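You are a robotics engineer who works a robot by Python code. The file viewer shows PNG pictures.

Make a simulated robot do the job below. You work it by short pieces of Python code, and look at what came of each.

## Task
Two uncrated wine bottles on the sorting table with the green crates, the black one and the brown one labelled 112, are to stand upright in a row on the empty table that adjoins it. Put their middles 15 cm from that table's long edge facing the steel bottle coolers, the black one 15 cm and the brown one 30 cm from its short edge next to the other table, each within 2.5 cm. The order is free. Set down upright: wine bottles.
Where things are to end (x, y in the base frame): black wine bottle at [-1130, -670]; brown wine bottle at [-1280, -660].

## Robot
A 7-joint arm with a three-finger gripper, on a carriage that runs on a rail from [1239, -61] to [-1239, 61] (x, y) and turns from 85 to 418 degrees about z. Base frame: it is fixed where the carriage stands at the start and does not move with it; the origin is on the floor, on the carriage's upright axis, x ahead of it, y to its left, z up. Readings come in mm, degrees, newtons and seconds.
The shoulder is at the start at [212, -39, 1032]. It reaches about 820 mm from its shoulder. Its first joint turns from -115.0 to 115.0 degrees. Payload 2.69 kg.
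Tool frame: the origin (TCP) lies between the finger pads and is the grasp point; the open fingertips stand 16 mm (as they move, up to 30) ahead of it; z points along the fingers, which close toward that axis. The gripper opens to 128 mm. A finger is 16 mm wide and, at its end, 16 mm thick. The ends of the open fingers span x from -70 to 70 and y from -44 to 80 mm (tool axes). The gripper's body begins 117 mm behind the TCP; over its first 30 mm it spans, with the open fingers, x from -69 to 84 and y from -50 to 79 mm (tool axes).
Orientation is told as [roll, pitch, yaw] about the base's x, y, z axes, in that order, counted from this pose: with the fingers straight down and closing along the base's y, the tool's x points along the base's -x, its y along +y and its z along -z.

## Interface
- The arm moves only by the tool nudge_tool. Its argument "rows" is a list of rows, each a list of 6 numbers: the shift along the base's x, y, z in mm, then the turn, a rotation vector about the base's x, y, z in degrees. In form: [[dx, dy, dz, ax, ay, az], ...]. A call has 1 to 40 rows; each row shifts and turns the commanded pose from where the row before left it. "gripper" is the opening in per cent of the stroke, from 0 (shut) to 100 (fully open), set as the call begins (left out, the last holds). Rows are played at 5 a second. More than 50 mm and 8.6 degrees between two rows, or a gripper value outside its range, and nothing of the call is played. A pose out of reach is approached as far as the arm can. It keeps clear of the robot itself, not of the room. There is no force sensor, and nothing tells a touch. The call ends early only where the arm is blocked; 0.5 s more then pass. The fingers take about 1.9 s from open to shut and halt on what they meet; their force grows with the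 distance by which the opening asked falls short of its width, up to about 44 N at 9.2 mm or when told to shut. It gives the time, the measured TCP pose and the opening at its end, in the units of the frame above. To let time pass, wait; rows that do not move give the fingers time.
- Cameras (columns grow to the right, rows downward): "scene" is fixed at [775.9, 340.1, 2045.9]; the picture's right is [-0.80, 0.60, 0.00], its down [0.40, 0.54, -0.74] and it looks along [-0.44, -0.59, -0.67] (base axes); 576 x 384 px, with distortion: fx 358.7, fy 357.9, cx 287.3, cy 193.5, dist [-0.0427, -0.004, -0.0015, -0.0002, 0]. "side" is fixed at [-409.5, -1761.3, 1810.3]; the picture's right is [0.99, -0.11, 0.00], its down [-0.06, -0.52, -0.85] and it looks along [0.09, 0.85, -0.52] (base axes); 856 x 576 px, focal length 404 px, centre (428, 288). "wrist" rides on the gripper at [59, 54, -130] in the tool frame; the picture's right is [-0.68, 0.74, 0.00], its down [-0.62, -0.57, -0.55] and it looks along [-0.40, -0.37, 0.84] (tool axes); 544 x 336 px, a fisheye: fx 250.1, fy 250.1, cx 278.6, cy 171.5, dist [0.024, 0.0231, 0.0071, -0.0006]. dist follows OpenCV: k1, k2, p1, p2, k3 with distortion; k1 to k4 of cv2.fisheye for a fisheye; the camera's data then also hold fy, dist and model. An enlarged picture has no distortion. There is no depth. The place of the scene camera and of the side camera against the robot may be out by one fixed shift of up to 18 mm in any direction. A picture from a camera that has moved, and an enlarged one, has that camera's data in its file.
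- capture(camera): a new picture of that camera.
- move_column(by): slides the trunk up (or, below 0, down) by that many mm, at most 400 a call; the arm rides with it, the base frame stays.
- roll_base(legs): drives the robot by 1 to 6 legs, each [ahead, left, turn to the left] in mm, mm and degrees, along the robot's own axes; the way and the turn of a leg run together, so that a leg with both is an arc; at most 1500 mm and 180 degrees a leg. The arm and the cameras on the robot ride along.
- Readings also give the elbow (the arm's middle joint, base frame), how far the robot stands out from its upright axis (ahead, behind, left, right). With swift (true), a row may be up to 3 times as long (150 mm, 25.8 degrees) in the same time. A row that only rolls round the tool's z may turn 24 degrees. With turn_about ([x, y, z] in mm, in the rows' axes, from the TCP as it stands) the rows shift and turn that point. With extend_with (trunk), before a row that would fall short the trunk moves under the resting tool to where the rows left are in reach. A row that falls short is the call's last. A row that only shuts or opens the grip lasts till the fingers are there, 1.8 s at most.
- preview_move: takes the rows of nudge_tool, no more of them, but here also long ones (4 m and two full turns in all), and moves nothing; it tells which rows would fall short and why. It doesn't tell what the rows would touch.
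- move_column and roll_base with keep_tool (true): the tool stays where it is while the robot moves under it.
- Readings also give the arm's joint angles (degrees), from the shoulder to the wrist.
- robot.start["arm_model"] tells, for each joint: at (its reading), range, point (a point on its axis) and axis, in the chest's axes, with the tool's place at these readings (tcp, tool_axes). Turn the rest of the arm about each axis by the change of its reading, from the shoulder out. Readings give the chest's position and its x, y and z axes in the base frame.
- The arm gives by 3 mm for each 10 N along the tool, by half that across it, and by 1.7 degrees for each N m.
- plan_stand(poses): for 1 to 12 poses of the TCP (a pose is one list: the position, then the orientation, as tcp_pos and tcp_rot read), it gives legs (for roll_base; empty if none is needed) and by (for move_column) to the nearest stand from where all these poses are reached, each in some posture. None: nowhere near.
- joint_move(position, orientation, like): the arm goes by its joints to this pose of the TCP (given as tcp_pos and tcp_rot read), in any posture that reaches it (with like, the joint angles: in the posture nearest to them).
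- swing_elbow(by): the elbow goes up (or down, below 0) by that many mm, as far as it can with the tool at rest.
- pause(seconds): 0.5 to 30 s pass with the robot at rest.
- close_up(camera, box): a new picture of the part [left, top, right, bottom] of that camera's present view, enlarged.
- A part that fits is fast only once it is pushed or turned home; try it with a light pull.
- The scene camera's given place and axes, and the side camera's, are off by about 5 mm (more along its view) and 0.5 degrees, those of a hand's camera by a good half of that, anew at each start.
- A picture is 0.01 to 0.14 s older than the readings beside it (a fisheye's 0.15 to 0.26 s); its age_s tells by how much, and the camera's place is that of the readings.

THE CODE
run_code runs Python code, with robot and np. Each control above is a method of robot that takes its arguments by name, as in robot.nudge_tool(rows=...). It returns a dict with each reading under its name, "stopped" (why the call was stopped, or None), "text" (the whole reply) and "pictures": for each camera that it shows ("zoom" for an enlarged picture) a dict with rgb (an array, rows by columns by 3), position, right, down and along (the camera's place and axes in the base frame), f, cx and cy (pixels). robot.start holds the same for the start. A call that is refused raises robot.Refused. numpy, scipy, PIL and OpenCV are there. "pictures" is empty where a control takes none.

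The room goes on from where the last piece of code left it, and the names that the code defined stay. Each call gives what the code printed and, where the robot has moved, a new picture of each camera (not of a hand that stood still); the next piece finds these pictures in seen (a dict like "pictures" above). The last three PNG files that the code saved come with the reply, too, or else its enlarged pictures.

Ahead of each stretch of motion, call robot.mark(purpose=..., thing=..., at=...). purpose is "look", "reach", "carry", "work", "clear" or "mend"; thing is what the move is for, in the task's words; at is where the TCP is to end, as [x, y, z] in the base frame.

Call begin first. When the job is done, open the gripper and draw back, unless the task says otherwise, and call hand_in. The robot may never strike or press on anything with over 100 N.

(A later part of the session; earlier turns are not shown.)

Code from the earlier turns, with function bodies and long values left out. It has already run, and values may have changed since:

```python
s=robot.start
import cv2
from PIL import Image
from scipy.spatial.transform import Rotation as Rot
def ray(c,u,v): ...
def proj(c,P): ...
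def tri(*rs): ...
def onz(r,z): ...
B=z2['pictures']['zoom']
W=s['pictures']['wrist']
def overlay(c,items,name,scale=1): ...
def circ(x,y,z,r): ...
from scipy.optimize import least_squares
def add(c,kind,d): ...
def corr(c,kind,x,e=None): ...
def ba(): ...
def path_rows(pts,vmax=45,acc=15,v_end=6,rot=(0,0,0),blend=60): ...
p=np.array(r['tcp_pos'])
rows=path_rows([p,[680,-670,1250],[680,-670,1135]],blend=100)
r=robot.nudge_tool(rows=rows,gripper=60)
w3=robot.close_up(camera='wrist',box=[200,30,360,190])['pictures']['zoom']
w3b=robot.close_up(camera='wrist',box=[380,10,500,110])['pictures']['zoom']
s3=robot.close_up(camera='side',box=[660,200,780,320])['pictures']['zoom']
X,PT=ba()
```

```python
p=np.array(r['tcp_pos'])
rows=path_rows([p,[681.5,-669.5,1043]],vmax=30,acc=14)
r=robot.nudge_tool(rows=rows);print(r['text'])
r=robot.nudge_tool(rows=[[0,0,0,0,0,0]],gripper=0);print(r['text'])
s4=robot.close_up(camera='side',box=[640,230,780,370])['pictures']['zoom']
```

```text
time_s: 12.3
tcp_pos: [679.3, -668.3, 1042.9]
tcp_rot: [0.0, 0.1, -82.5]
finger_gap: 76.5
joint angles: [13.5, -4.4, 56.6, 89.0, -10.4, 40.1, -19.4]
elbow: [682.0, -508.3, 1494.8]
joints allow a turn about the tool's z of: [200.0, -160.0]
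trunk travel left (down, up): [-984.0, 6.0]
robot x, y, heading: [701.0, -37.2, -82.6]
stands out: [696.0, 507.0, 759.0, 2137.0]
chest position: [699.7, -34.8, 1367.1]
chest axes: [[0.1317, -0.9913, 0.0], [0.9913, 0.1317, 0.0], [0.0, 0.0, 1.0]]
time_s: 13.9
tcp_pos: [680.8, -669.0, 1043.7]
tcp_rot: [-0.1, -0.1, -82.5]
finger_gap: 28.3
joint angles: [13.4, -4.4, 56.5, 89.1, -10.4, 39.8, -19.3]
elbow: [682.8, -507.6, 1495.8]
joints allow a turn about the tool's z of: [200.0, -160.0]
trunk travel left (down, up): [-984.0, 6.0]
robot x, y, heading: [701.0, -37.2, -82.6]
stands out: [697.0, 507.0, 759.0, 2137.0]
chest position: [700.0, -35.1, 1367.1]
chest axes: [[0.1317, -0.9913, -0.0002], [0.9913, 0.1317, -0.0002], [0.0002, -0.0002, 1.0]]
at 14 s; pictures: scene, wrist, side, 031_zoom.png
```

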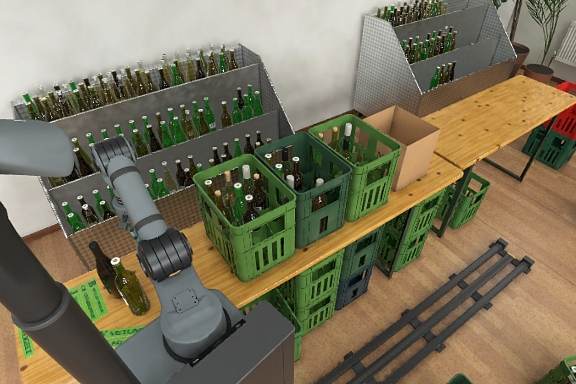

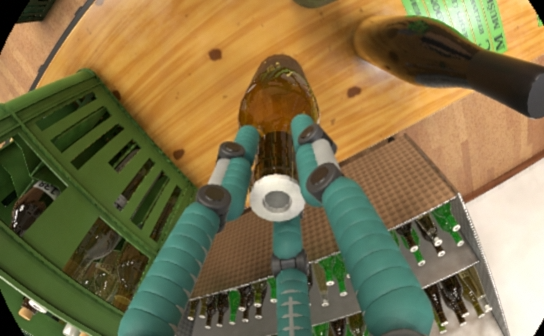

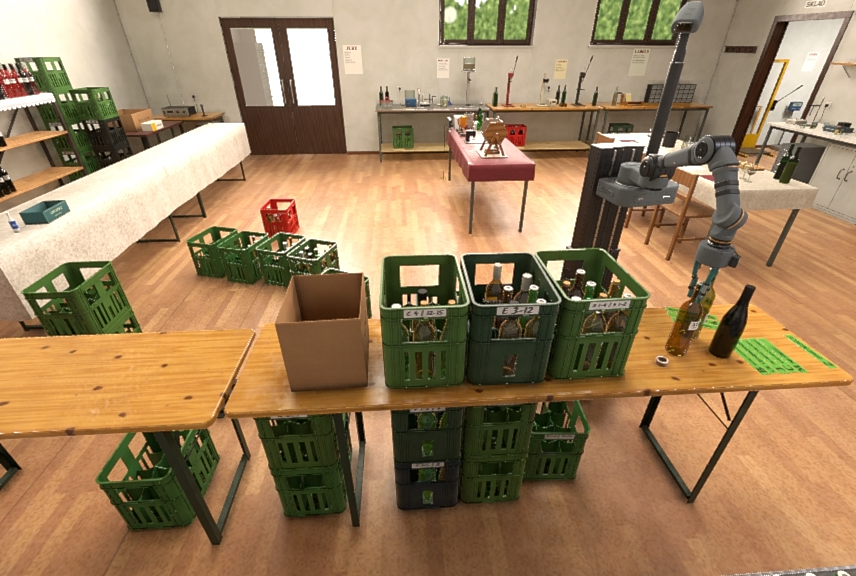

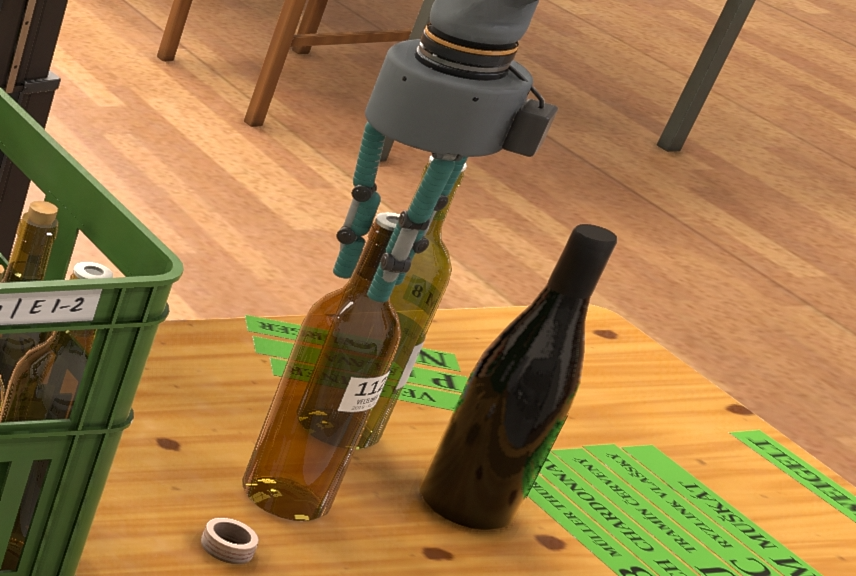

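```python
g_brown=np.array(r['tcp_pos']);Wg=seen['wrist']
wg=robot.close_up(camera='wrist',box=[190,40,370,240])['pictures']['zoom']
p=g_brown
rows=path_rows([p,[681,-669,1250],[672,-625,1445]],vmax=42,acc=10,blend=100)
pv=robot.preview_move(rows=rows)['text'];print(len(rows),pv)
assert 'every row' in pv
robot.mark(purpose='carry',thing='brown wine bottle labelled 112',at=[-1280,-660,1044])
r=robot.nudge_tool(rows=rows);print(r['text'])
wl=robot.close_up(camera='wrist',box=[190,40,370,240])['pictures']['zoom']
s5=robot.close_up(camera='side',box=[560,80,830,330])['pictures']['zoom']
```

```text
15 every row is in reach
time_s: 17.4
tcp_pos: [671.8, -624.5, 1446.7]
tcp_rot: [0.1, -0.1, -82.2]
finger_gap: 2.5
joint angles: [13.4, -2.9, 32.3, 31.1, -69.2, 158.4, -79.8]
elbow: [678.4, -434.1, 1591.8]
joints allow a turn about the tool's z of: [260.0, -90.0]
trunk travel left (down, up): [-984.0, 6.0]
robot x, y, heading: [701.0, -37.2, -82.6]
stands out: [652.0, 507.0, 759.0, 2137.0]
chest position: [699.9, -34.9, 1367.1]
chest axes: [[0.1317, -0.9913, -0.0001], [0.9913, 0.1317, -0.0001], [0.0001, -0.0001, 1.0]]
at 17 s; pictures: scene, wrist, side, 033_zoom.png, 036_zoom.png, 037_zoom.png
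```

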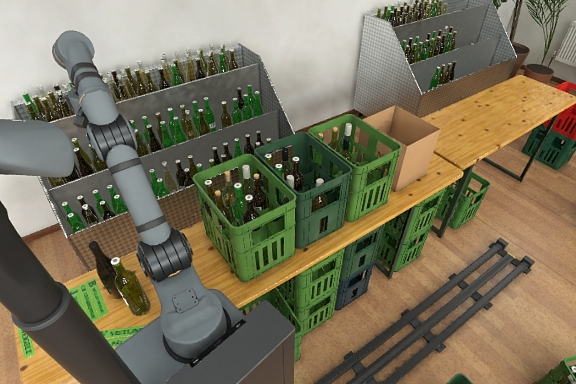

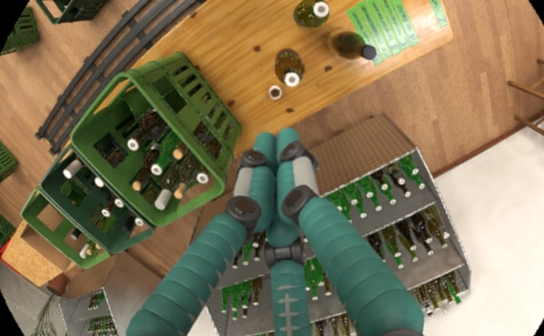

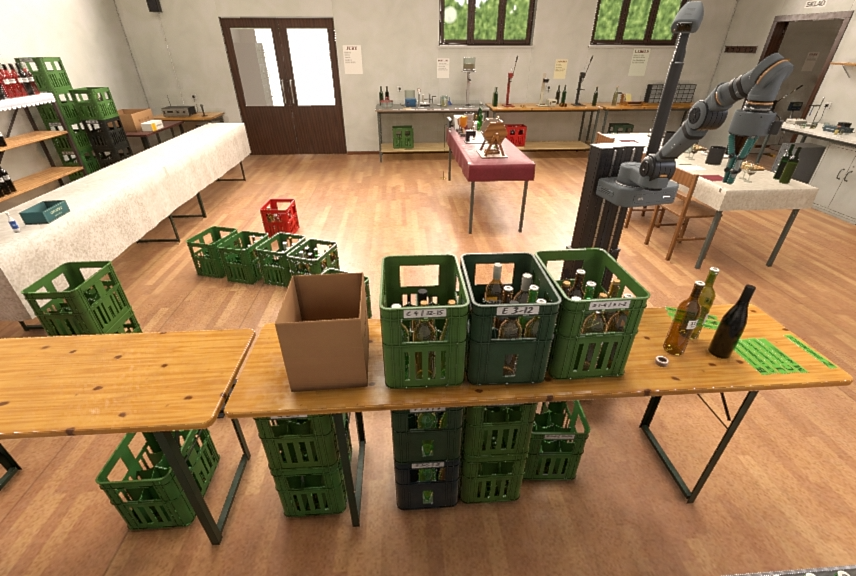

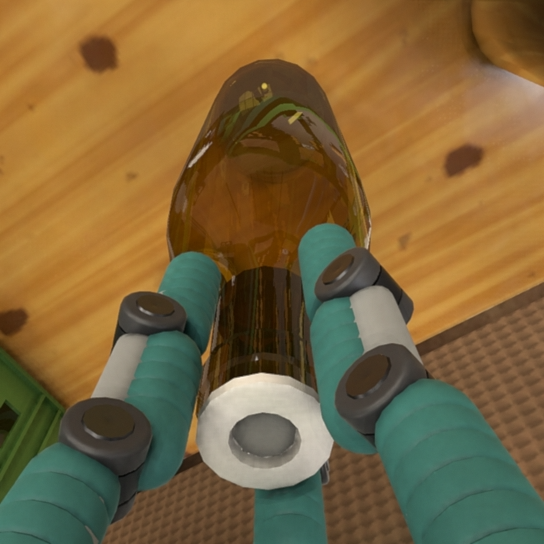

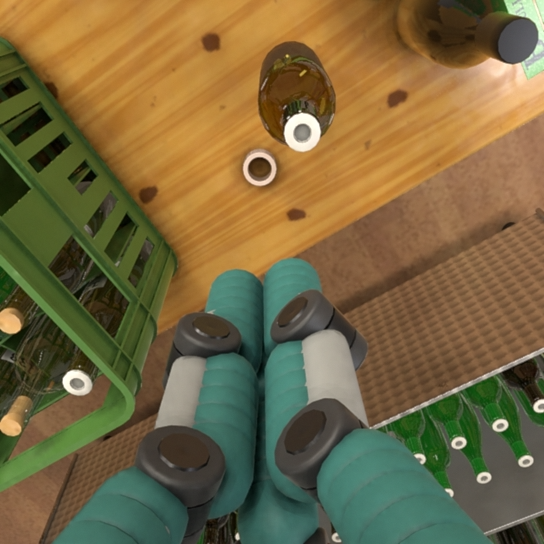

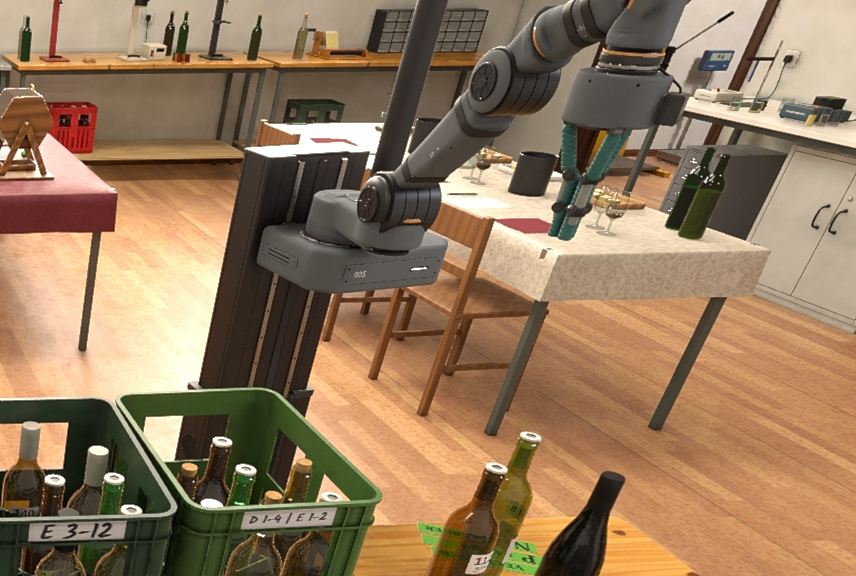

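```python
b2=robot.close_up(camera='side',box=[640,250,800,380])['pictures']['zoom']
w6=robot.close_up(camera='wrist',box=[262,40,322,100])['pictures']['zoom']
print(onz(ray(corr(wl,'wrist',X),302,132),1075), PT['brown'])
f1=robot.close_up(camera='side',box=[700,100,800,195])['pictures']['zoom']
n1=robot.close_up(camera='side',box=[670,265,730,325])['pictures']['zoom']
Image.fromarray(np.hstack([B['rgb'][100:520,130:480],b2['rgb'][100:520,130:480]])).resize((1400,840),Image.BICUBIC).save('cmp.png')
Image.fromarray(f1['rgb']).save('f1.png')
Image.fromarray(np.hstack([cv2.resize(s4['rgb'][130:350,290:510],(576,576),interpolation=cv2.INTER_CUBIC),n1['rgb'][:,140:716]])).save('n1.png')
```

```text
[ 678.7 -662.4 1075. ] [ 681.4 -669.4 1074.9]
at 17 s; pictures: cmp.png, f1.png, n1.png
```

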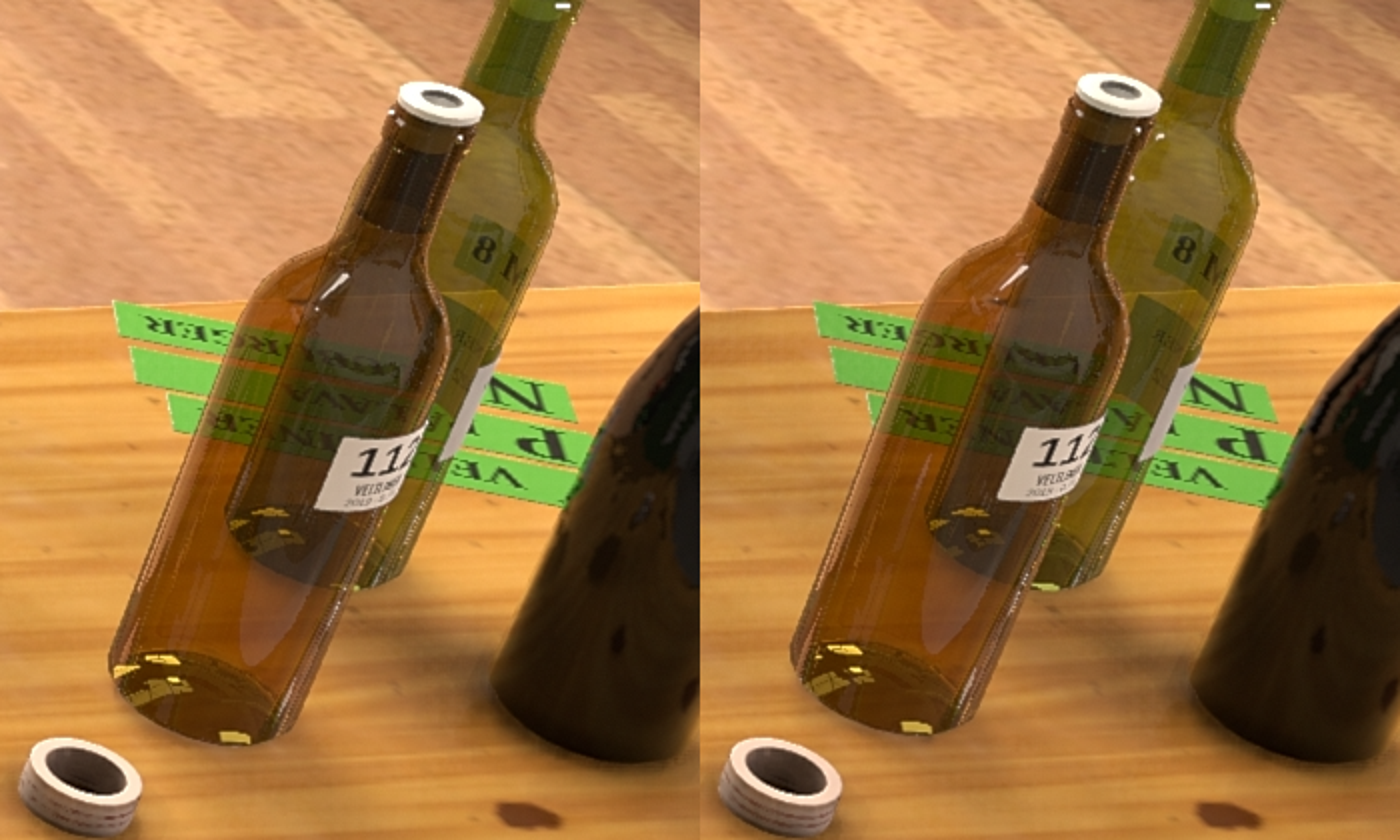

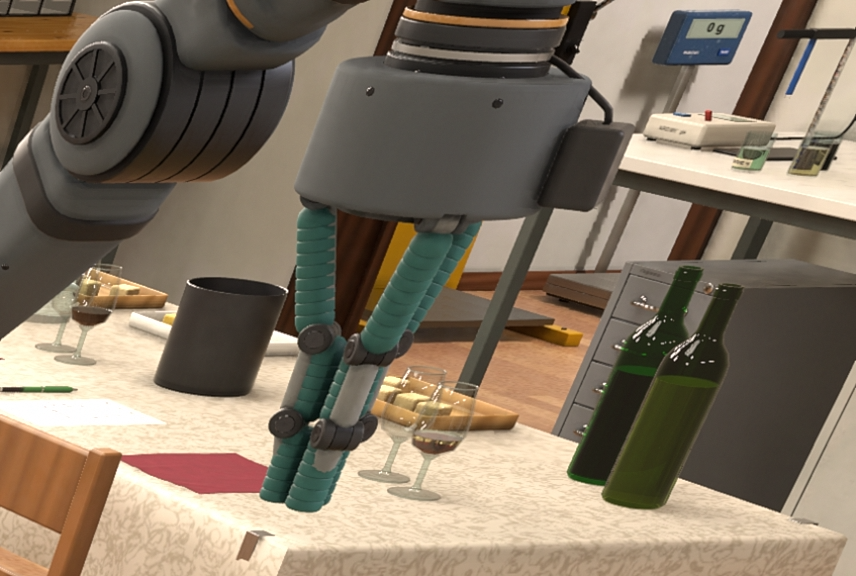

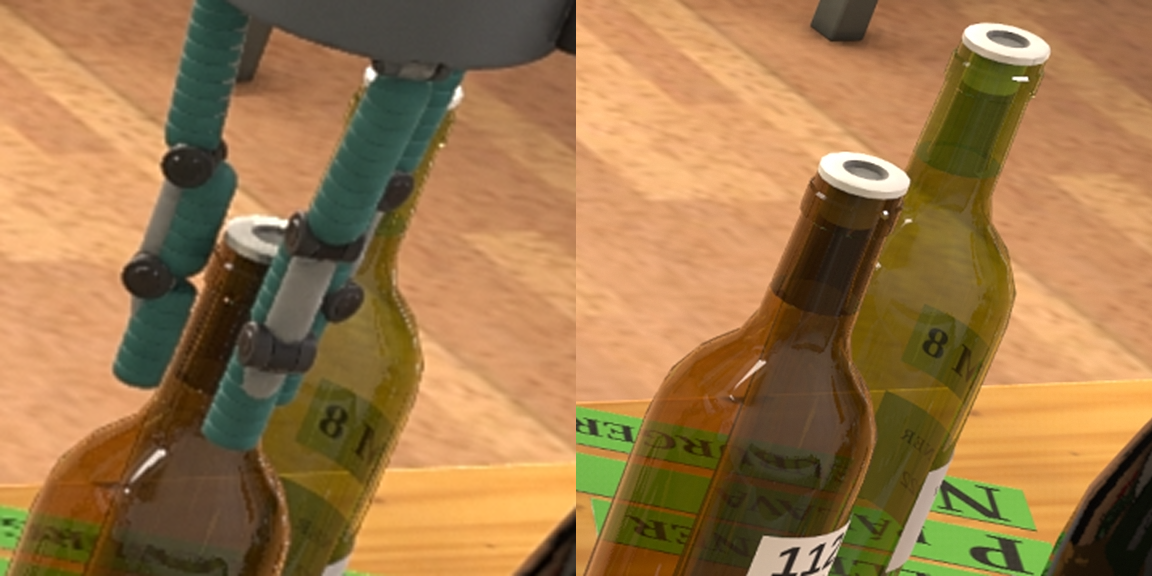

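```python
def tool_R(rot):
    R0=np.diag([-1.,1,-1])
    return Rot.from_euler('xyz',rot,degrees=True).as_matrix()@R0
def in_tool(c,pos,rot):
    R=tool_R(rot);d=dict(c)
    d.update(position=R.T@(c['position']-np.array(pos)),right=R.T@c['right'],down=R.T@c['down'],along=R.T@c['along']);return d
Wt=in_tool(W,s['tcp_pos'],s['tcp_rot'])
print(Wt['position'],np.round(Wt['along'],3).tolist())
def same_mount(c):
    # a wrist picture or its enlargement, told in the tool frame
    d=dict(c);d.update({k:Wt[k] for k in ('position','right','down','along')});return d
def rz(c,uv,az,off=10):
    o,d=ray(same_mount(c),*uv);a=np.radians(az);e=np.array([np.cos(a),np.sin(a),0]);n=np.array([-np.sin(a),np.cos(a),0])
    if n@o<0:n=-n
    P=o+d*(off-n@o)/(n@d);return np.array([P@e,P[2]])
for name,c,L,R_ in [('128',W,[(88,181),(137,135)],[(451,108),(397,78)]),('76',W,[(156,179),(189,138)],[(372,140),(347,104)]),('grip28',wg,[(103,428),(153,305)],[(368,378),(338,269)]),('shut',wl,[(178,453),(208,325)],[(303,430),(289,311)])]:
    for az,pp in ((330,L),(90,R_)):
        a=rz(c,pp[0],az,11);b=rz(c,pp[1],az,10);print(name,az,a,b,'tilt',round(np.degrees(np.arctan2(*(b-a))),1))
Image.fromarray(np.hstack([cv2.resize(wg['rgb'][200:544,40:460],None,fx=2,fy=2,interpolation=cv2.INTER_CUBIC),cv2.resize(wl['rgb'][200:544,130:400],None,fx=2,fy=2,interpolation=cv2.INTER_CUBIC)])).save('g.png')
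```

```text
[  59.5   55.1 -131. ] [-0.403, -0.372, 0.836]
128 330 [ 80.3 -66.5] [ 79.8 -23.7] tilt -0.7
128 90 [ 80.4 -68.3] [ 80.3 -26.6] tilt -0.2
76 330 [ 55.4 -54.1] [ 53.6 -13.4] tilt -2.5
76 90 [ 54.3 -56. ] [ 54.9 -15.1] tilt 0.8
grip28 330 [ 30.7 -55.5] [ 29.6 -10.9] tilt -1.5
grip28 90 [ 30.9 -55.1] [ 29.6 -12. ] tilt -1.7
shut 330 [ 18.3 -57.2] [ 16.9 -13.2] tilt -1.9
shut 90 [ 17.9 -56.6] [ 15.7 -13.1] tilt -2.8
at 17 s; pictures: g.png
```

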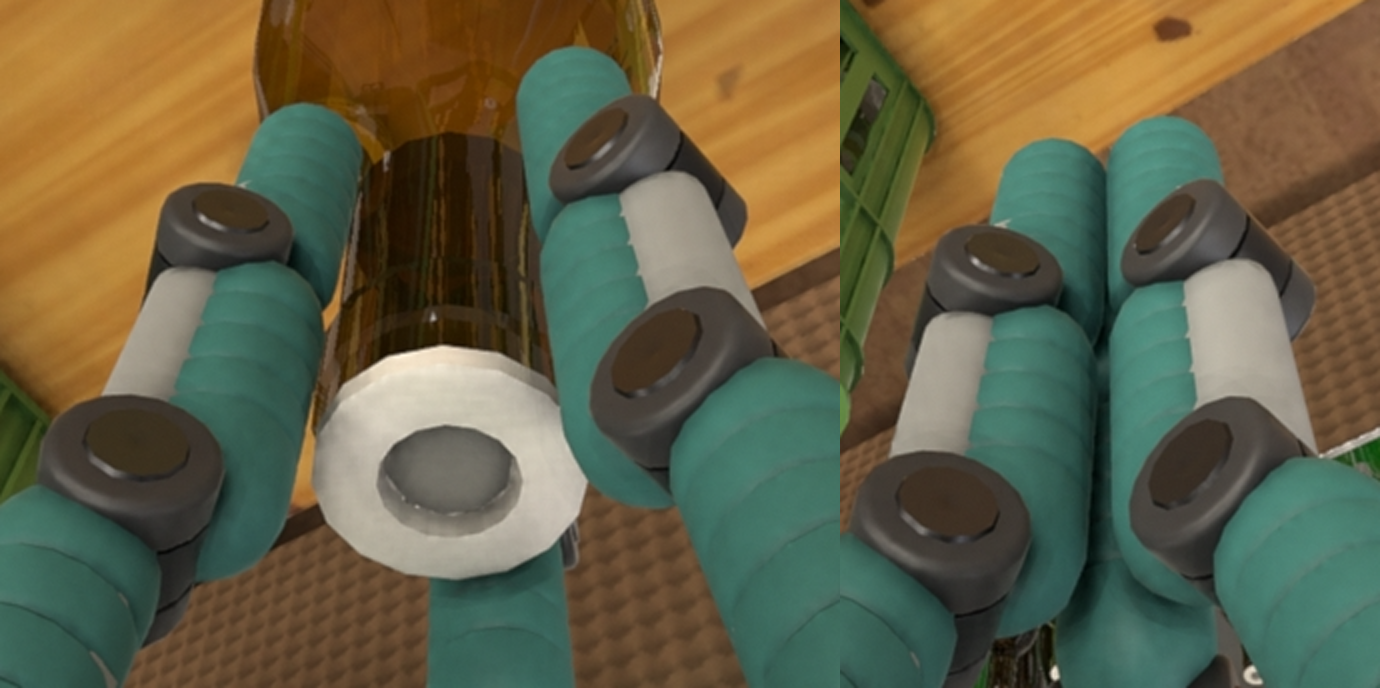

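```python
AM=s['arm_model']
def fk(q,chest=None,full=False):
    T=np.eye(4);pts=[]
    for i in range(7):
        a=np.array(AM['axis'][i]);a=a/np.linalg.norm(a);p=np.array(AM['point'][i])
        pts.append(T[:3,:3]@p+T[:3,3])
        R=Rot.from_rotvec(a*np.radians(q[i]-AM['at'][i])).as_matrix()
        M=np.eye(4);M[:3,:3]=R;M[:3,3]=p-R@p;T=T@M
    P=T[:3,:3]@np.array(AM['tcp'])+T[:3,3];R=T[:3,:3]@np.array(AM['tool_axes']).T
    pts=np.array(pts)
    if chest is not None:
        c,C=chest;P=C@P+c;R=C@R;pts=pts@C.T+c
    return (P,R,pts) if full else (P,R)
def chest_of(r): return np.array(r['chest position']),np.array(r['chest axes']).T
def chest_at(along,hd,z):
    return np.array([along*0.99879,-along*0.04917,z]),Rot.from_euler('z',hd,degrees=True).as_matrix()
RG=np.array(AM['range'])
def ik(P,R,chest,q0,w=0.02):
    def f(q):
        p,Rr=fk(q,chest);return np.r_[p-P,np.degrees(Rot.from_matrix(Rr@R.T).as_rotvec())*5,w*(q-q0)]
    o=least_squares(f,np.clip(q0,RG[:,0]+.1,RG[:,1]-.1),bounds=(RG[:,0],RG[:,1]));return o.x,np.linalg.norm(o.fun[:6])
def rpy(R): return Rot.from_matrix(R@np.diag([-1.,1,-1])).as_euler('xyz',degrees=True)
def side_R(az,up=60,pitch=0):
    a=np.radians(az);pt=np.radians(pitch)
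    z=np.array([np.cos(a)*np.cos(pt),np.sin(a)*np.cos(pt),-np.sin(pt)]);u=np.array([0,0,1.]);u=u-z*(u@z);u/=np.linalg.norm(u)
    R=np.stack([u,np.cross(z,u),z],1)
    return R@Rot.from_euler('z',-up,degrees=True).as_matrix()
P,R=fk(r['joint angles'],chest_of(r));print(P,r['tcp_pos'],rpy(R),r['tcp_rot'])
# radius profiles from the side camera
bz=robot.close_up(camera='side',box=[655,268,770,366])['pictures']['zoom'];bzc=corr(bz,'side',X)
Pb=onz(ray(corr(wl,'wrist',X),302,132),1075);Pk=PT['black']
it=[]
for P0,R0 in ((Pb,35),(Pk,39)):
    v=P0[:2]-bzc['position'][:2];v/=np.linalg.norm(v);n=np.array([-v[1],v[0],0])
    for sg in (-1,1):
        it.append((np.array([[P0[0],P0[1],z]+sg*n*R0 for z in (775,980)]),(0,255,255)))
        for z in range(775,990,25): it.append(([[P0[0],P0[1],z]+sg*n*(R0+4)],(255,0,0) if z!=900 else (0,0,255)))
overlay(bzc,it,'ov.png',1.8)
```

```text
[ 672.3 -626.2 1446.9] [671.8, -624.5, 1446.7] [ -0.1  -0.  -82.3] [0.1, -0.1, -82.2]
at 17 s; pictures: ov.png
```

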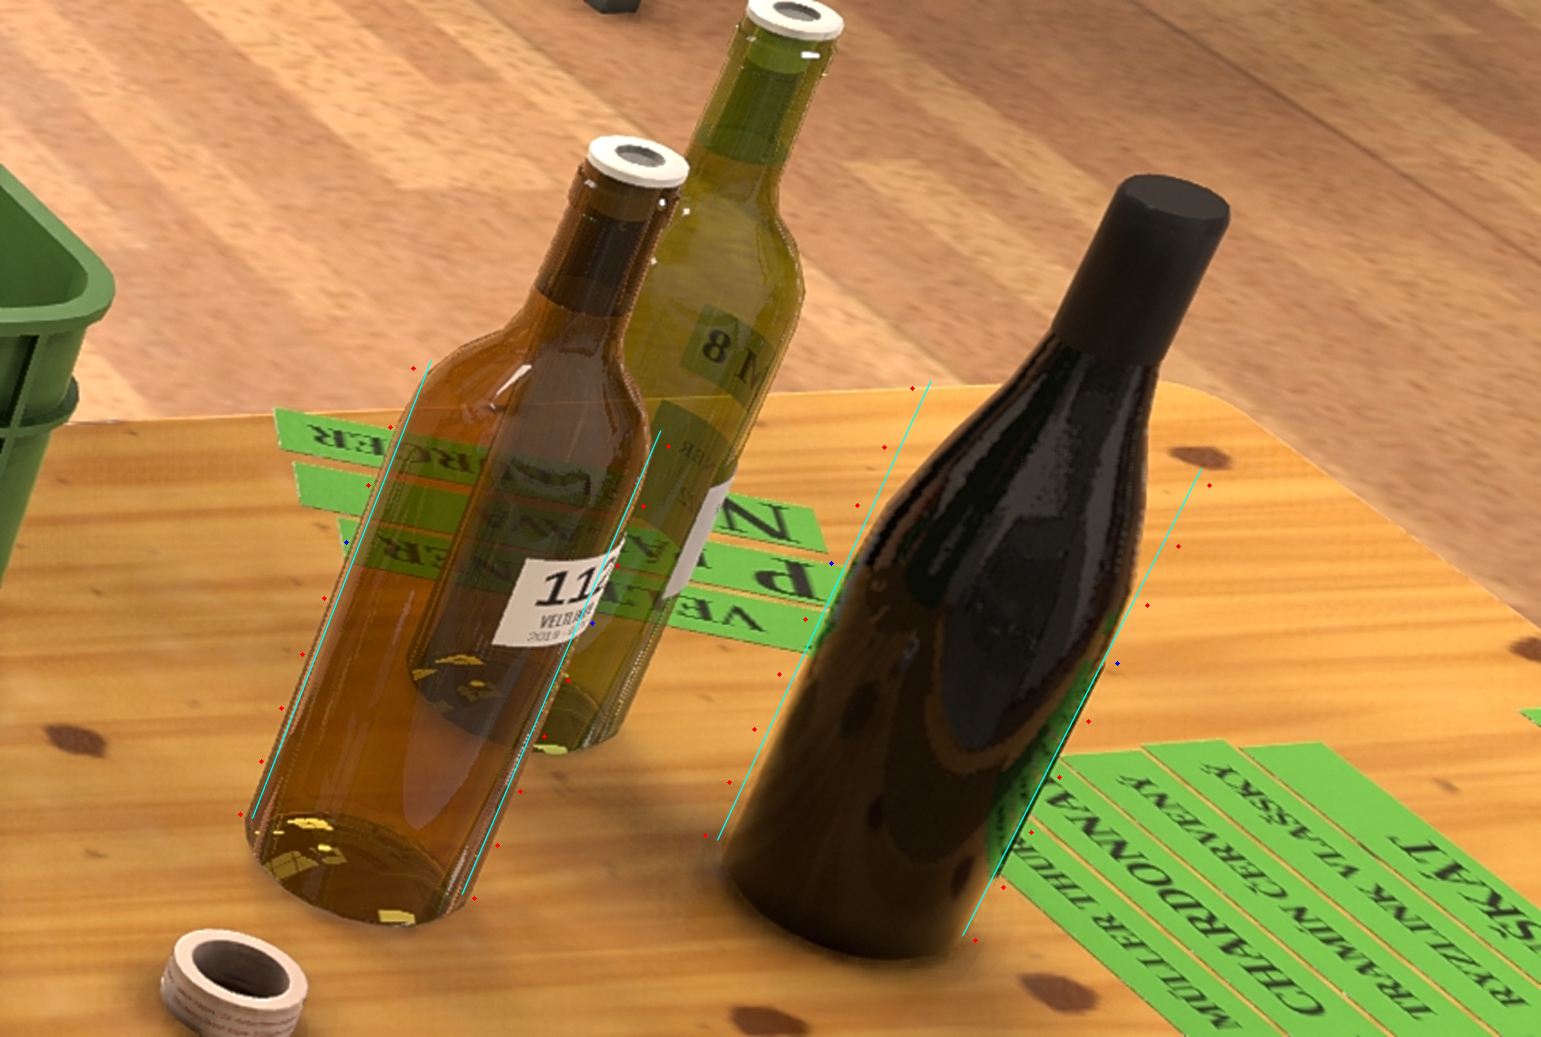

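```python
def thumb_dir(R,up=60):
    az={60:330,0:90,120:210,180:90,240:330,300:210}[up];a=np.radians(az);return R@np.array([np.cos(a),np.sin(a),0])
def grasp_pose(xy,z,az,off,up=60,pitch=0,depth=2):
    R=side_R(az,up,pitch);return np.array([xy[0],xy[1],z])-off*thumb_dir(R,up)+depth*R[:,2],R
def track(poses,chest,q0,n=12):
    q=np.array(q0,float);out=[];P0,R0=fk(q,chest)
    for P,R in poses:
        rv=Rot.from_matrix(R@R0.T).as_rotvec()
        for t in np.linspace(0,1,n+1)[1:]:
            q,e=ik(P0+(P-P0)*t,Rot.from_rotvec(rv*t).as_matrix()@R0,chest,q);out.append((q.copy(),e))
        P0,R0=P,R
    return out
ch=chest_of(r);q0=np.array(r['joint angles'])
rng=np.random.default_rng(0)
def sols(P,R,chest,n=40):
    out=[]
    for i in range(n):
        q,e=ik(P,R,chest,rng.uniform(RG[:,0],RG[:,1])*[.8,.6,1,1,1,1,1],w=0.001)
        if e<0.5: out.append(q)
    return sorted(out,key=lambda q:(q[5]>0,q[0]))
for up in (60,0):
    Pg,Rg=grasp_pose(Pb,885,285,16,up=up,pitch=5)
    pre=Pg-85*Rg[:,2]+[0,0,400]
    print('up',up,Pg,rpy(Rg),'turn',np.degrees(Rot.from_matrix(Rg@tool_R(r['tcp_rot']).T).as_rotvec()))
    for q,e in track([(pre,Rg),(Pg+[0,0,400],Rg)],ch,q0,8): print(q,round(e,1),fk(q,ch,True)[2][[1,3,5]].ravel())
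```

```text
up 60 [ 663.8 -668.5  884.8] [  84.2   29.9 -167.9] turn [-31.  -92.4 -88.6]
[ -5.   32.6  25.   51.4 -33.5 128.2 -59.7] 0.0 [ 742.  -247.6 1347.1  689.6 -391.7 1612.4  615.  -596.9 1701.3]
[-12.5  51.8  22.3  65.5 -13.1 113.4 -53.2] 0.0 [ 761.7 -241.9 1347.1  687.3 -362.  1619.5  565.4 -559.  1663.7]
[-17.6  66.7  21.2  79.1   4.  102.6 -51.8] 0.0 [ 774.5 -236.5 1347.1  684.  -338.5 1622.2  527.5 -514.9 1615.4]
[-21.5  78.9  21.6  92.2  19.3  95.1 -54.2] 0.0 [ 784.  -231.7 1347.1  678.2 -321.1 1621.1  504.4 -467.8 1559. ]
[-24.8  89.   24.  104.6  33.5  90.7 -59.7] 0.0 [ 791.9 -227.  1347.1  667.8 -308.9 1615.3  497.4 -421.3 1497.3]
[-28.1  97.5  28.4 116.   46.6  89.9 -67.9] 0.0 [ 799.3 -222.  1347.1  651.8 -301.1 1603.1  506.8 -378.8 1434. ]
[-31.7 104.5  35.2 125.7  58.1  93.3 -78. ] 0.0 [ 807.3 -215.9 1347.1  631.  -297.3 1581.6  531.7 -343.3 1372.6]
[-36.8 110.3  44.3 133.   67.1 102.  -89.1] 0.0 [ 817.6 -206.6 1347.1  611.4 -298.6 1548.   569.6 -317.3 1316.6]
[-37.1 108.4  44.7 132.3  69.4 101.8 -88.6] 0.0 [ 818.1 -206.1 1347.1  614.8 -306.5 1546.7  572.3 -327.5 1315.7]
[-37.3 106.4  45.  131.5  71.7 101.5 -88.1] 0.0 [ 818.6 -205.6 1347.1  618.4 -314.2 1545.4  575.1 -337.7 1314.8]
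[-37.5 104.5  45.3 130.7  73.9 101.1 -87.4] 0.0 [ 818.9 -205.3 1347.1  622.  -321.8 1544.   577.8 -348.  1313.9]
[-37.6 102.5  45.7 129.8  76.1 100.7 -86.7] 0.0 [ 819.2 -205.1 1347.1  625.6 -329.2 1542.6  580.6 -358.2 1312.9]
[-37.7 100.6  46.1 128.8  78.3 100.2 -86. ] 0.0 [ 819.3 -204.9 1347.1  629.3 -336.5 1541.1  583.3 -368.4 1312. ]
[-37.7  98.6  46.4 127.7  80.4  99.7 -85.2] 0.0 [ 819.3 -204.9 1347.1  633.  -343.6 1539.5  586.  -378.6 1311.1]
[-37.7  96.7  46.9 126.6  82.5  99.1 -84.4] 0.0 [ 819.3 -205.  1347.1  636.7 -350.6 1537.9  588.8 -388.9 1310.2]
[-37.6  94.7  47.3 125.5  84.6  98.4 -83.5] 0.0 [ 819.1 -205.1 1347.1  640.4 -357.4 1536.1  591.5 -399.1 1309.2]
up 0 [ 694.7 -660.2  884.8] [ -0.  85. 105.] turn [  23.5 -115.9 -128.5]
[ -1.9  28.8  34.4  35.2 -50.9 154.8 -71. ] 0.0 [ 733.6 -249.3 1347.1  670.2 -429.5 1584.3  601.7 -624.2 1698.5]
[-15.4  55.6  40.5  35.5 -37.4 154.8 -63.5] 0.0 [ 769.1 -239.  1347.1  654.3 -418.6 1562.7  536.9 -602.1 1653. ]
[-30.1  80.3  49.3  32.9 -23.7 153.7 -52.4] 0.0 [ 803.8 -218.6 1347.1  640.9 -395.7 1527.8  487.7 -562.2 1594.2]
[-46.3 103.1  57.   33.3  -3.8 143.4 -33.1] 0.0 [ 834.6 -187.  1347.1  637.7 -356.8 1494.   461.  -509.2 1527.7]
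[-60.6 121.1  56.7  50.3  19.5 123.1 -16.2] 0.0 [ 853.6 -152.8 1347.1  646.7 -309.3 1495.2  460.7 -450.  1460.3]
[-69.1 131.7  52.7  74.8  40.2 106.3 -10.1] 0.0 [ 860.6 -130.5 1347.1  656.  -273.8 1513.1  487.  -392.1 1399. ]
[-71.2 135.   48.9  99.3  59.8  97.4 -12.1] 0.0 [ 861.8 -124.9 1347.1  662.8 -258.1 1529.3  535.9 -343.1 1349.6]
[-73.3 135.   47.5 119.1  80.   96.4 -16.5] 0.0 [ 862.8 -119.3 1347.1  672.1 -257.2 1535.3  600.5 -309.  1316.6]
[-72.9 133.   47.9 118.2  81.8  95.7 -15.9] 0.0 [ 862.6 -120.4 1347.1  674.8 -264.3 1533.6  603.3 -319.2 1315.7]
[-72.4 131.   48.3 117.2  83.5  95.  -15.2] 0.0 [ 862.4 -121.6 1347.1  677.6 -271.4 1531.8  606.  -329.4 1314.8]
[-72.  129.   48.8 116.2  85.3  94.2 -14.5] 0.0 [ 862.2 -122.9 1347.1  680.5 -278.3 1530.   608.7 -339.7 1313.8]
[-71.4 127.   49.2 115.1  86.9  93.4 -13.8] 0.0 [ 861.9 -124.3 1347.1  683.3 -285.2 1528.   611.5 -349.9 1312.9]
[-70.9 125.   49.7 114.   88.6  92.6 -13. ] 0.0 [ 861.6 -125.8 1347.1  686.1 -292.  1526.   614.2 -360.1 1312. ]
[-70.3 123.   50.2 112.9  90.2  91.7 -12.2] 0.0 [ 861.3 -127.4 1347.1  688.9 -298.8 1523.9  617.  -370.3 1311.1]
[-69.7 121.1  50.7 111.7  91.7  90.9 -11.5] 0.0 [ 860.9 -129.  1347.1  691.7 -305.5 1521.8  619.7 -380.6 1310.1]
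[-69.  119.1  51.2 110.4  93.2  89.9 -10.6] 0.0 [ 860.5 -130.8 1347.1  694.5 -312.1 1519.5  622.4 -390.8 1309.2]
at 17 s; pictures: none, as the robot has not moved
```

```python
def move_rows(P0,R0,P1,R1,via=(),vmax=45,acc=15,v_end=6,wmax=8.0,blend=60):
    rv=np.degrees(Rot.from_matrix(R1@R0.T).as_rotvec());ang=np.linalg.norm(rv)
    pts=[P0,*via,P1];L=sum(np.linalg.norm(np.array(pts[i+1],float)-pts[i]) for i in range(len(pts)-1))
    k=min(1,wmax*L/max(ang,1e-6)/vmax)
    return path_rows(pts,vmax=vmax*k,acc=acc*k,v_end=v_end*k,rot=rv,blend=blend)
def cur(r): return np.array(r['tcp_pos']),tool_R(r['tcp_rot'])
Pg,Rg=grasp_pose(Pb,885,285,16,up=60,pitch=5)
pre=Pg-85*Rg[:,2]
rows=move_rows(*cur(r),pre+[0,0,400],Rg)
pv=robot.preview_move(rows=rows)['text'];print(len(rows),pv)
assert 'every row' in pv
robot.mark(purpose='mend',thing='brown wine bottle labelled 112',at=[float(v) for v in Pg])
r=robot.nudge_tool(rows=rows,gripper=100);print(r['text'])
print(pre+[0,0,400],rpy(Rg));print(fk(r['joint angles'],chest_of(r),True)[2])
```

```text
20 every row is in reach
time_s: 21.9
tcp_pos: [641.8, -586.2, 1289.6]
tcp_rot: [84.1, 30.0, -167.6]
finger_gap: 127.5
joint angles: [-15.0, 91.1, 41.6, 147.6, 64.3, 103.9, -101.7]
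elbow: [567.6, -319.7, 1552.8]
joints allow a turn about the tool's z of: [270.0, -100.0]
trunk travel left (down, up): [-984.0, 6.0]
robot x, y, heading: [701.0, -37.2, -82.6]
stands out: [568.0, 507.0, 759.0, 2137.0]
chest position: [699.2, -34.2, 1360.5]
chest axes: [[0.1317, -0.9913, -0.0001], [0.9913, 0.1317, 0.0003], [-0.0003, -0.0001, 1.0]]
[ 641.8 -586.7 1292.2] [  84.2   29.9 -167.9]
[[ 707.1  -93.7 1260.5]
 [ 767.4 -238.7 1340.5]
 [ 767.4 -238.7 1360.5]
 [ 565.5 -318.1 1551.9]
 [ 544.3 -326.4 1472.5]
 [ 568.  -317.2 1316.1]
 [ 586.4 -384.4 1309.9]]
at 22 s; pictures: scene, wrist, side
```

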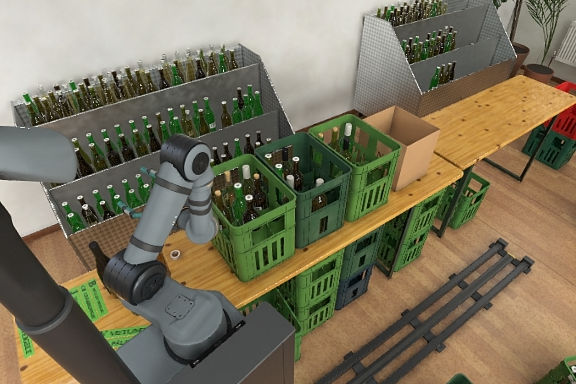

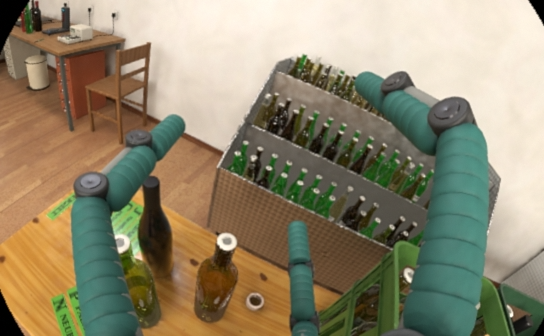

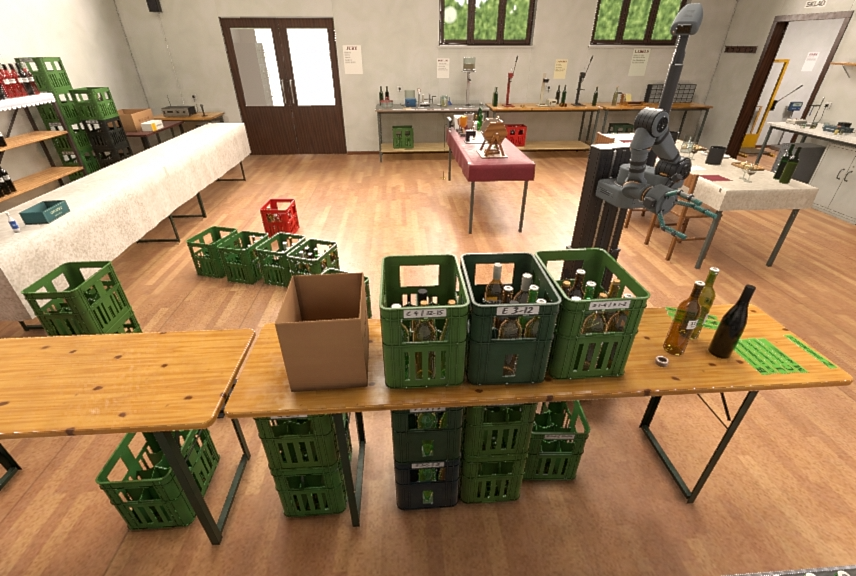

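```python
w7=robot.close_up(camera='wrist',box=[100,165,280,335])['pictures']['zoom']
r=robot.move_column(by=-400);print(r['text'])
w8=robot.close_up(camera='wrist',box=[120,40,420,336])['pictures']['zoom']
s8=robot.close_up(camera='side',box=[590,230,780,380])['pictures']['zoom']
```

```text
time_s: 27.2
tcp_pos: [641.8, -586.9, 891.2]
tcp_rot: [84.2, 29.9, -167.6]
finger_gap: 127.5
joint angles: [-17.8, 93.8, 42.2, 145.5, 64.4, 103.7, -100.1]
elbow: [570.6, -317.8, 1149.1]
trunk travel left (down, up): [-577.0, 413.0]
robot x, y, heading: [701.0, -37.2, -82.6]
stands out: [568.0, 507.0, 759.0, 2137.0]
chest position: [699.3, -34.3, 963.3]
chest axes: [[0.1317, -0.9913, 0.0], [0.9913, 0.1317, 0.0001], [-0.0001, 0.0, 1.0]]
at 27 s; pictures: scene, wrist, side, 047_zoom.png, 049_zoom.png, 050_zoom.png
```

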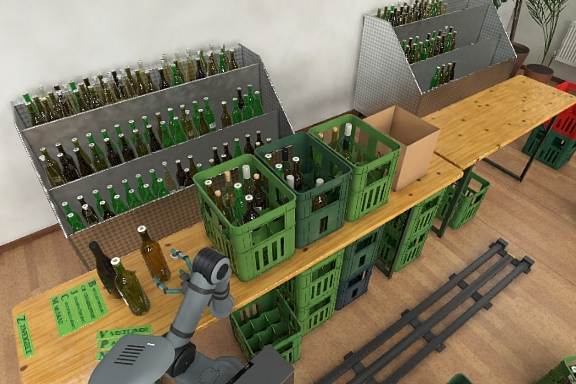

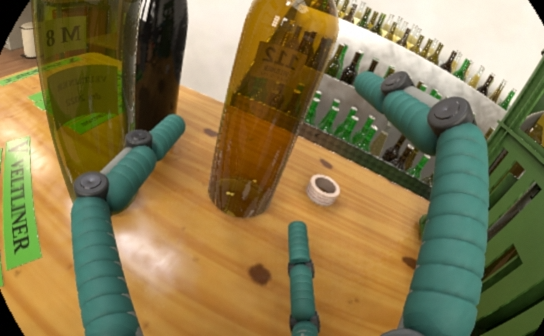

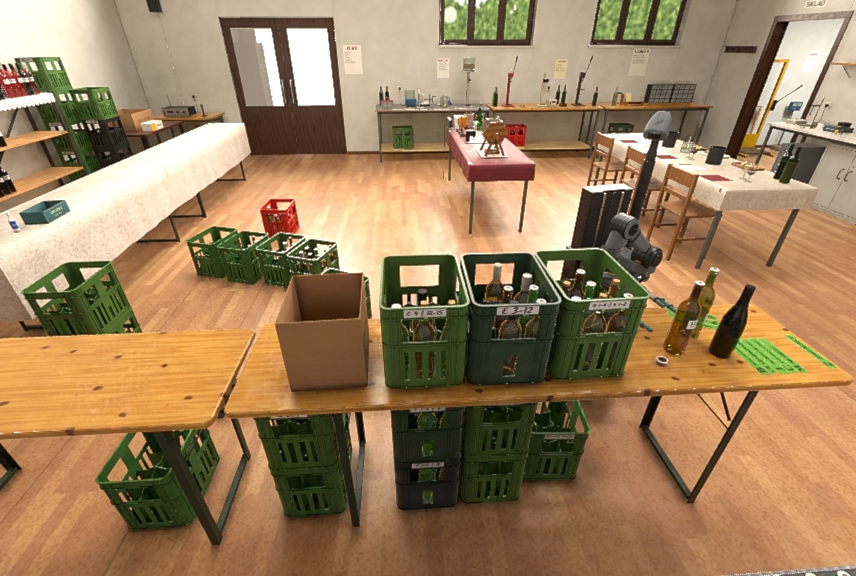

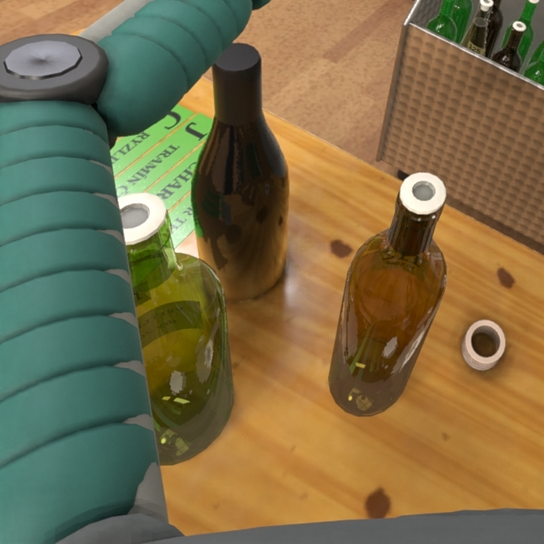

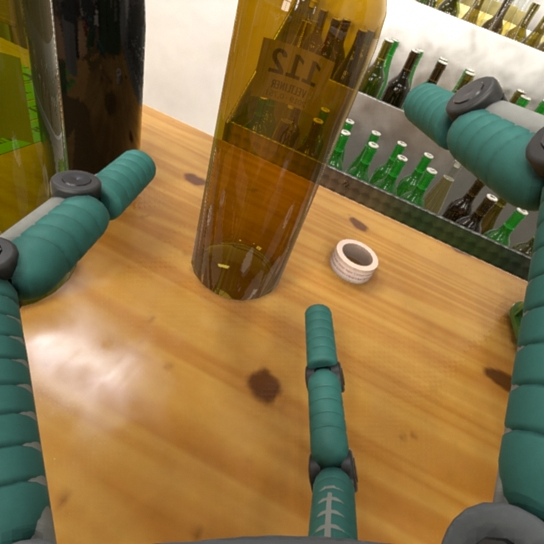

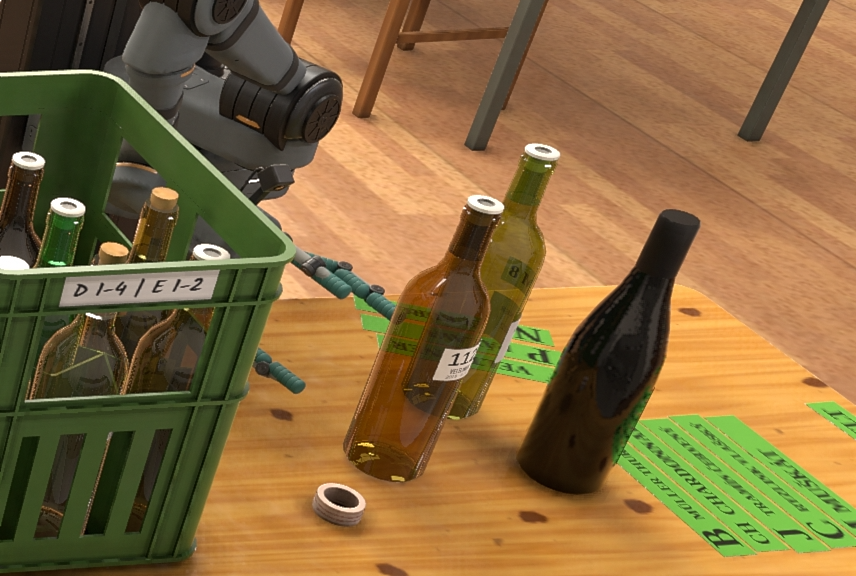

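```python
add(w7,'wrist',dict(brown2=(422,192),black=(237,56),tape=(484,341),k1=(377,503),k2=(506,277),k3=(340,248)))
add(wl,'wrist',dict(brown2=(302,132),black=(517,40),tape=(260,168),k1=(211,42),k2=(296,214),k3=(397,98)))
add(b2,'side',dict(brown2=(339.5,145.5)))
add(w8,'wrist',dict(k1=(264,385),k2=(358,224),tape=(355,254)))
X,PT=ba()
c=corr(w8,'wrist',X)
def lat(c,uv,P0):
    o,d=ray(c,*uv);d2=d[:2]/np.linalg.norm(d[:2]);v=P0[:2]-o[:2];return d2[0]*v[1]-d2[1]*v[0]
Pb=PT['brown2']
print([round(lat(c,uv,Pb),1) for uv in [(193,255),(209,160),(227,70),(238,5),(280,278),(318,185),(355,100),(380,40)]])
it=[(circ(Pb[0],Pb[1],z,36.7),(0,255,255)) for z in (772,835,885,935)]
overlay(c,it,'ov.png',2)
# fingertips by model
P_,R_=cur(r)
print([proj(c,P_+R_@np.array([72*np.cos(np.radians(a)),72*np.sin(np.radians(a)),8])) for a in (330,90,210)])
```

```text
cost 14.050180368642325 cams [ 0.8 -0.4  3.4 -0.3  0.1  0.3  0.5  1.1  0.7 -0.1  0.3  0.2 -0.6  2.
 -1.1  0.2 -0.1 -0.1 -4.4 -3.7 -7.6]
black [ 840.7 -699.6 1072.3] [0.9 1.7 1.7]
brown [ 679.8 -669.5 1076.9] [0.8 1.5 1.8]
brown2 [ 676.3 -662.  1076.7] [0.8 1.6 1.9]
green [ 799.2 -576.3 1076. ] [0.9 1.5 1.8]
k1 [ 619.  -580.5  773.5] [0.8 1.4 2.3]
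k2 [ 586.4 -810.9  773.4] [0.9 1.8 2.2]
k3 [ 768.8 -758.6  774.7] [1.  1.8 2.3]
tape [ 584.5 -727.7  790.7] [0.9 1.6 2.1]
[np.float64(-34.6), np.float64(-35.6), np.float64(-34.8), np.float64(-35.3), np.float64(37.7), np.float64(37.2), np.float64(38.1), np.float64(38.0)]
[array([[129.7, 168.2]]), array([[424.3, 103.9]]), array([[315.8, 318.9]])]
at 27 s; pictures: ov.png
```

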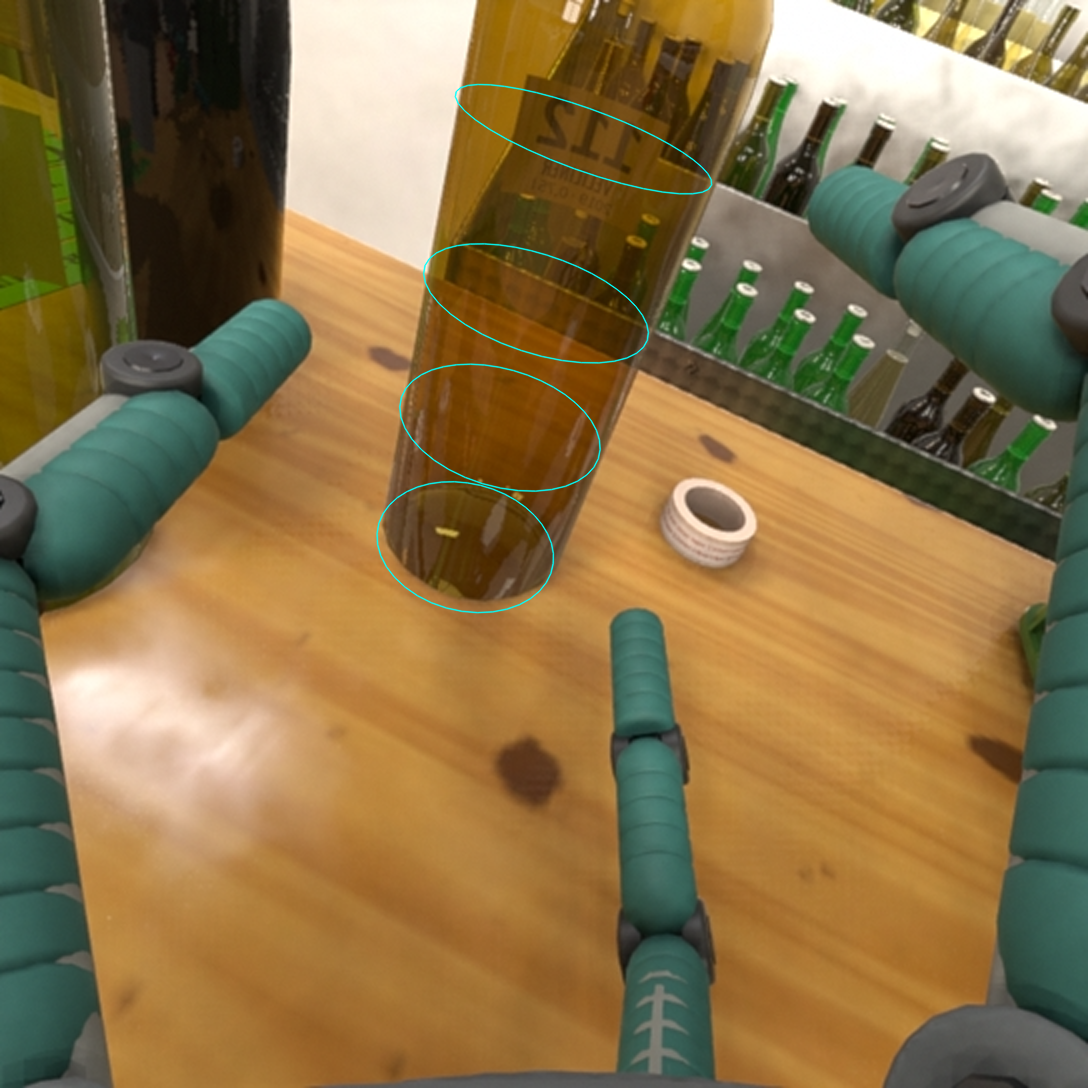

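```python
Pg,Rg=grasp_pose(Pb,886,285,15.5,up=60,pitch=5,depth=1)
rows=move_rows(*cur(r),Pg,Rg,vmax=22,acc=12,v_end=5)
pv=robot.preview_move(rows=rows)['text'];print(len(rows),pv)
assert 'every row' in pv
r=robot.nudge_tool(rows=rows);print(r['text'],Pg)
Wa=robot.capture(camera='wrist')['pictures']['wrist']
r=robot.nudge_tool(rows=[[0,0,0,0,0,0]],gripper=0);print(r['text'])
r_grip=r
wa=robot.close_up(camera='wrist',box=[120,0,450,336])['pictures']['zoom']
sa=robot.close_up(camera='side',box=[630,265,760,375])['pictures']['zoom']
ca=robot.close_up(camera='scene',box=[100,210,230,320])['pictures']['zoom']
```

```text
6 every row is in reach
time_s: 28.8
tcp_pos: [660.4, -667.1, 884.0]
tcp_rot: [84.1, 30.0, -168.0]
finger_gap: 127.5
joint angles: [-23.9, 81.2, 41.2, 135.7, 83.9, 100.6, -88.2]
elbow: [626.2, -366.3, 1138.8]
joints allow a turn about the tool's z of: [270.0, -120.0]
trunk travel left (down, up): [-577.0, 413.0]
robot x, y, heading: [701.0, -37.2, -82.6]
stands out: [650.0, 507.0, 759.0, 2137.0]
chest position: [700.0, -34.4, 946.9]
chest axes: [[0.1317, -0.9913, 0.0], [0.9913, 0.1317, 0.0], [0.0, 0.0, 1.0]] [ 661.6 -667.   885.9]
time_s: 30.2
tcp_pos: [662.7, -666.2, 883.7]
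tcp_rot: [84.5, 30.2, -167.6]
finger_gap: 102.2
joint angles: [-24.0, 81.4, 41.5, 135.8, 83.6, 101.1, -88.6]
elbow: [624.0, -369.0, 1140.7]
joints allow a turn about the tool's z of: [270.0, -120.0]
trunk travel left (down, up): [-564.0, 426.0]
robot x, y, heading: [701.0, -37.2, -82.6]
stands out: [655.0, 507.0, 759.0, 2137.0]
chest position: [700.2, -34.2, 946.9]
chest axes: [[0.1317, -0.9913, 0.0001], [0.9913, 0.1317, -0.0003], [0.0003, 0.0002, 1.0]]
at 30 s; pictures: scene, wrist, side, 056_zoom.png, 057_zoom.png, 058_zoom.png
```

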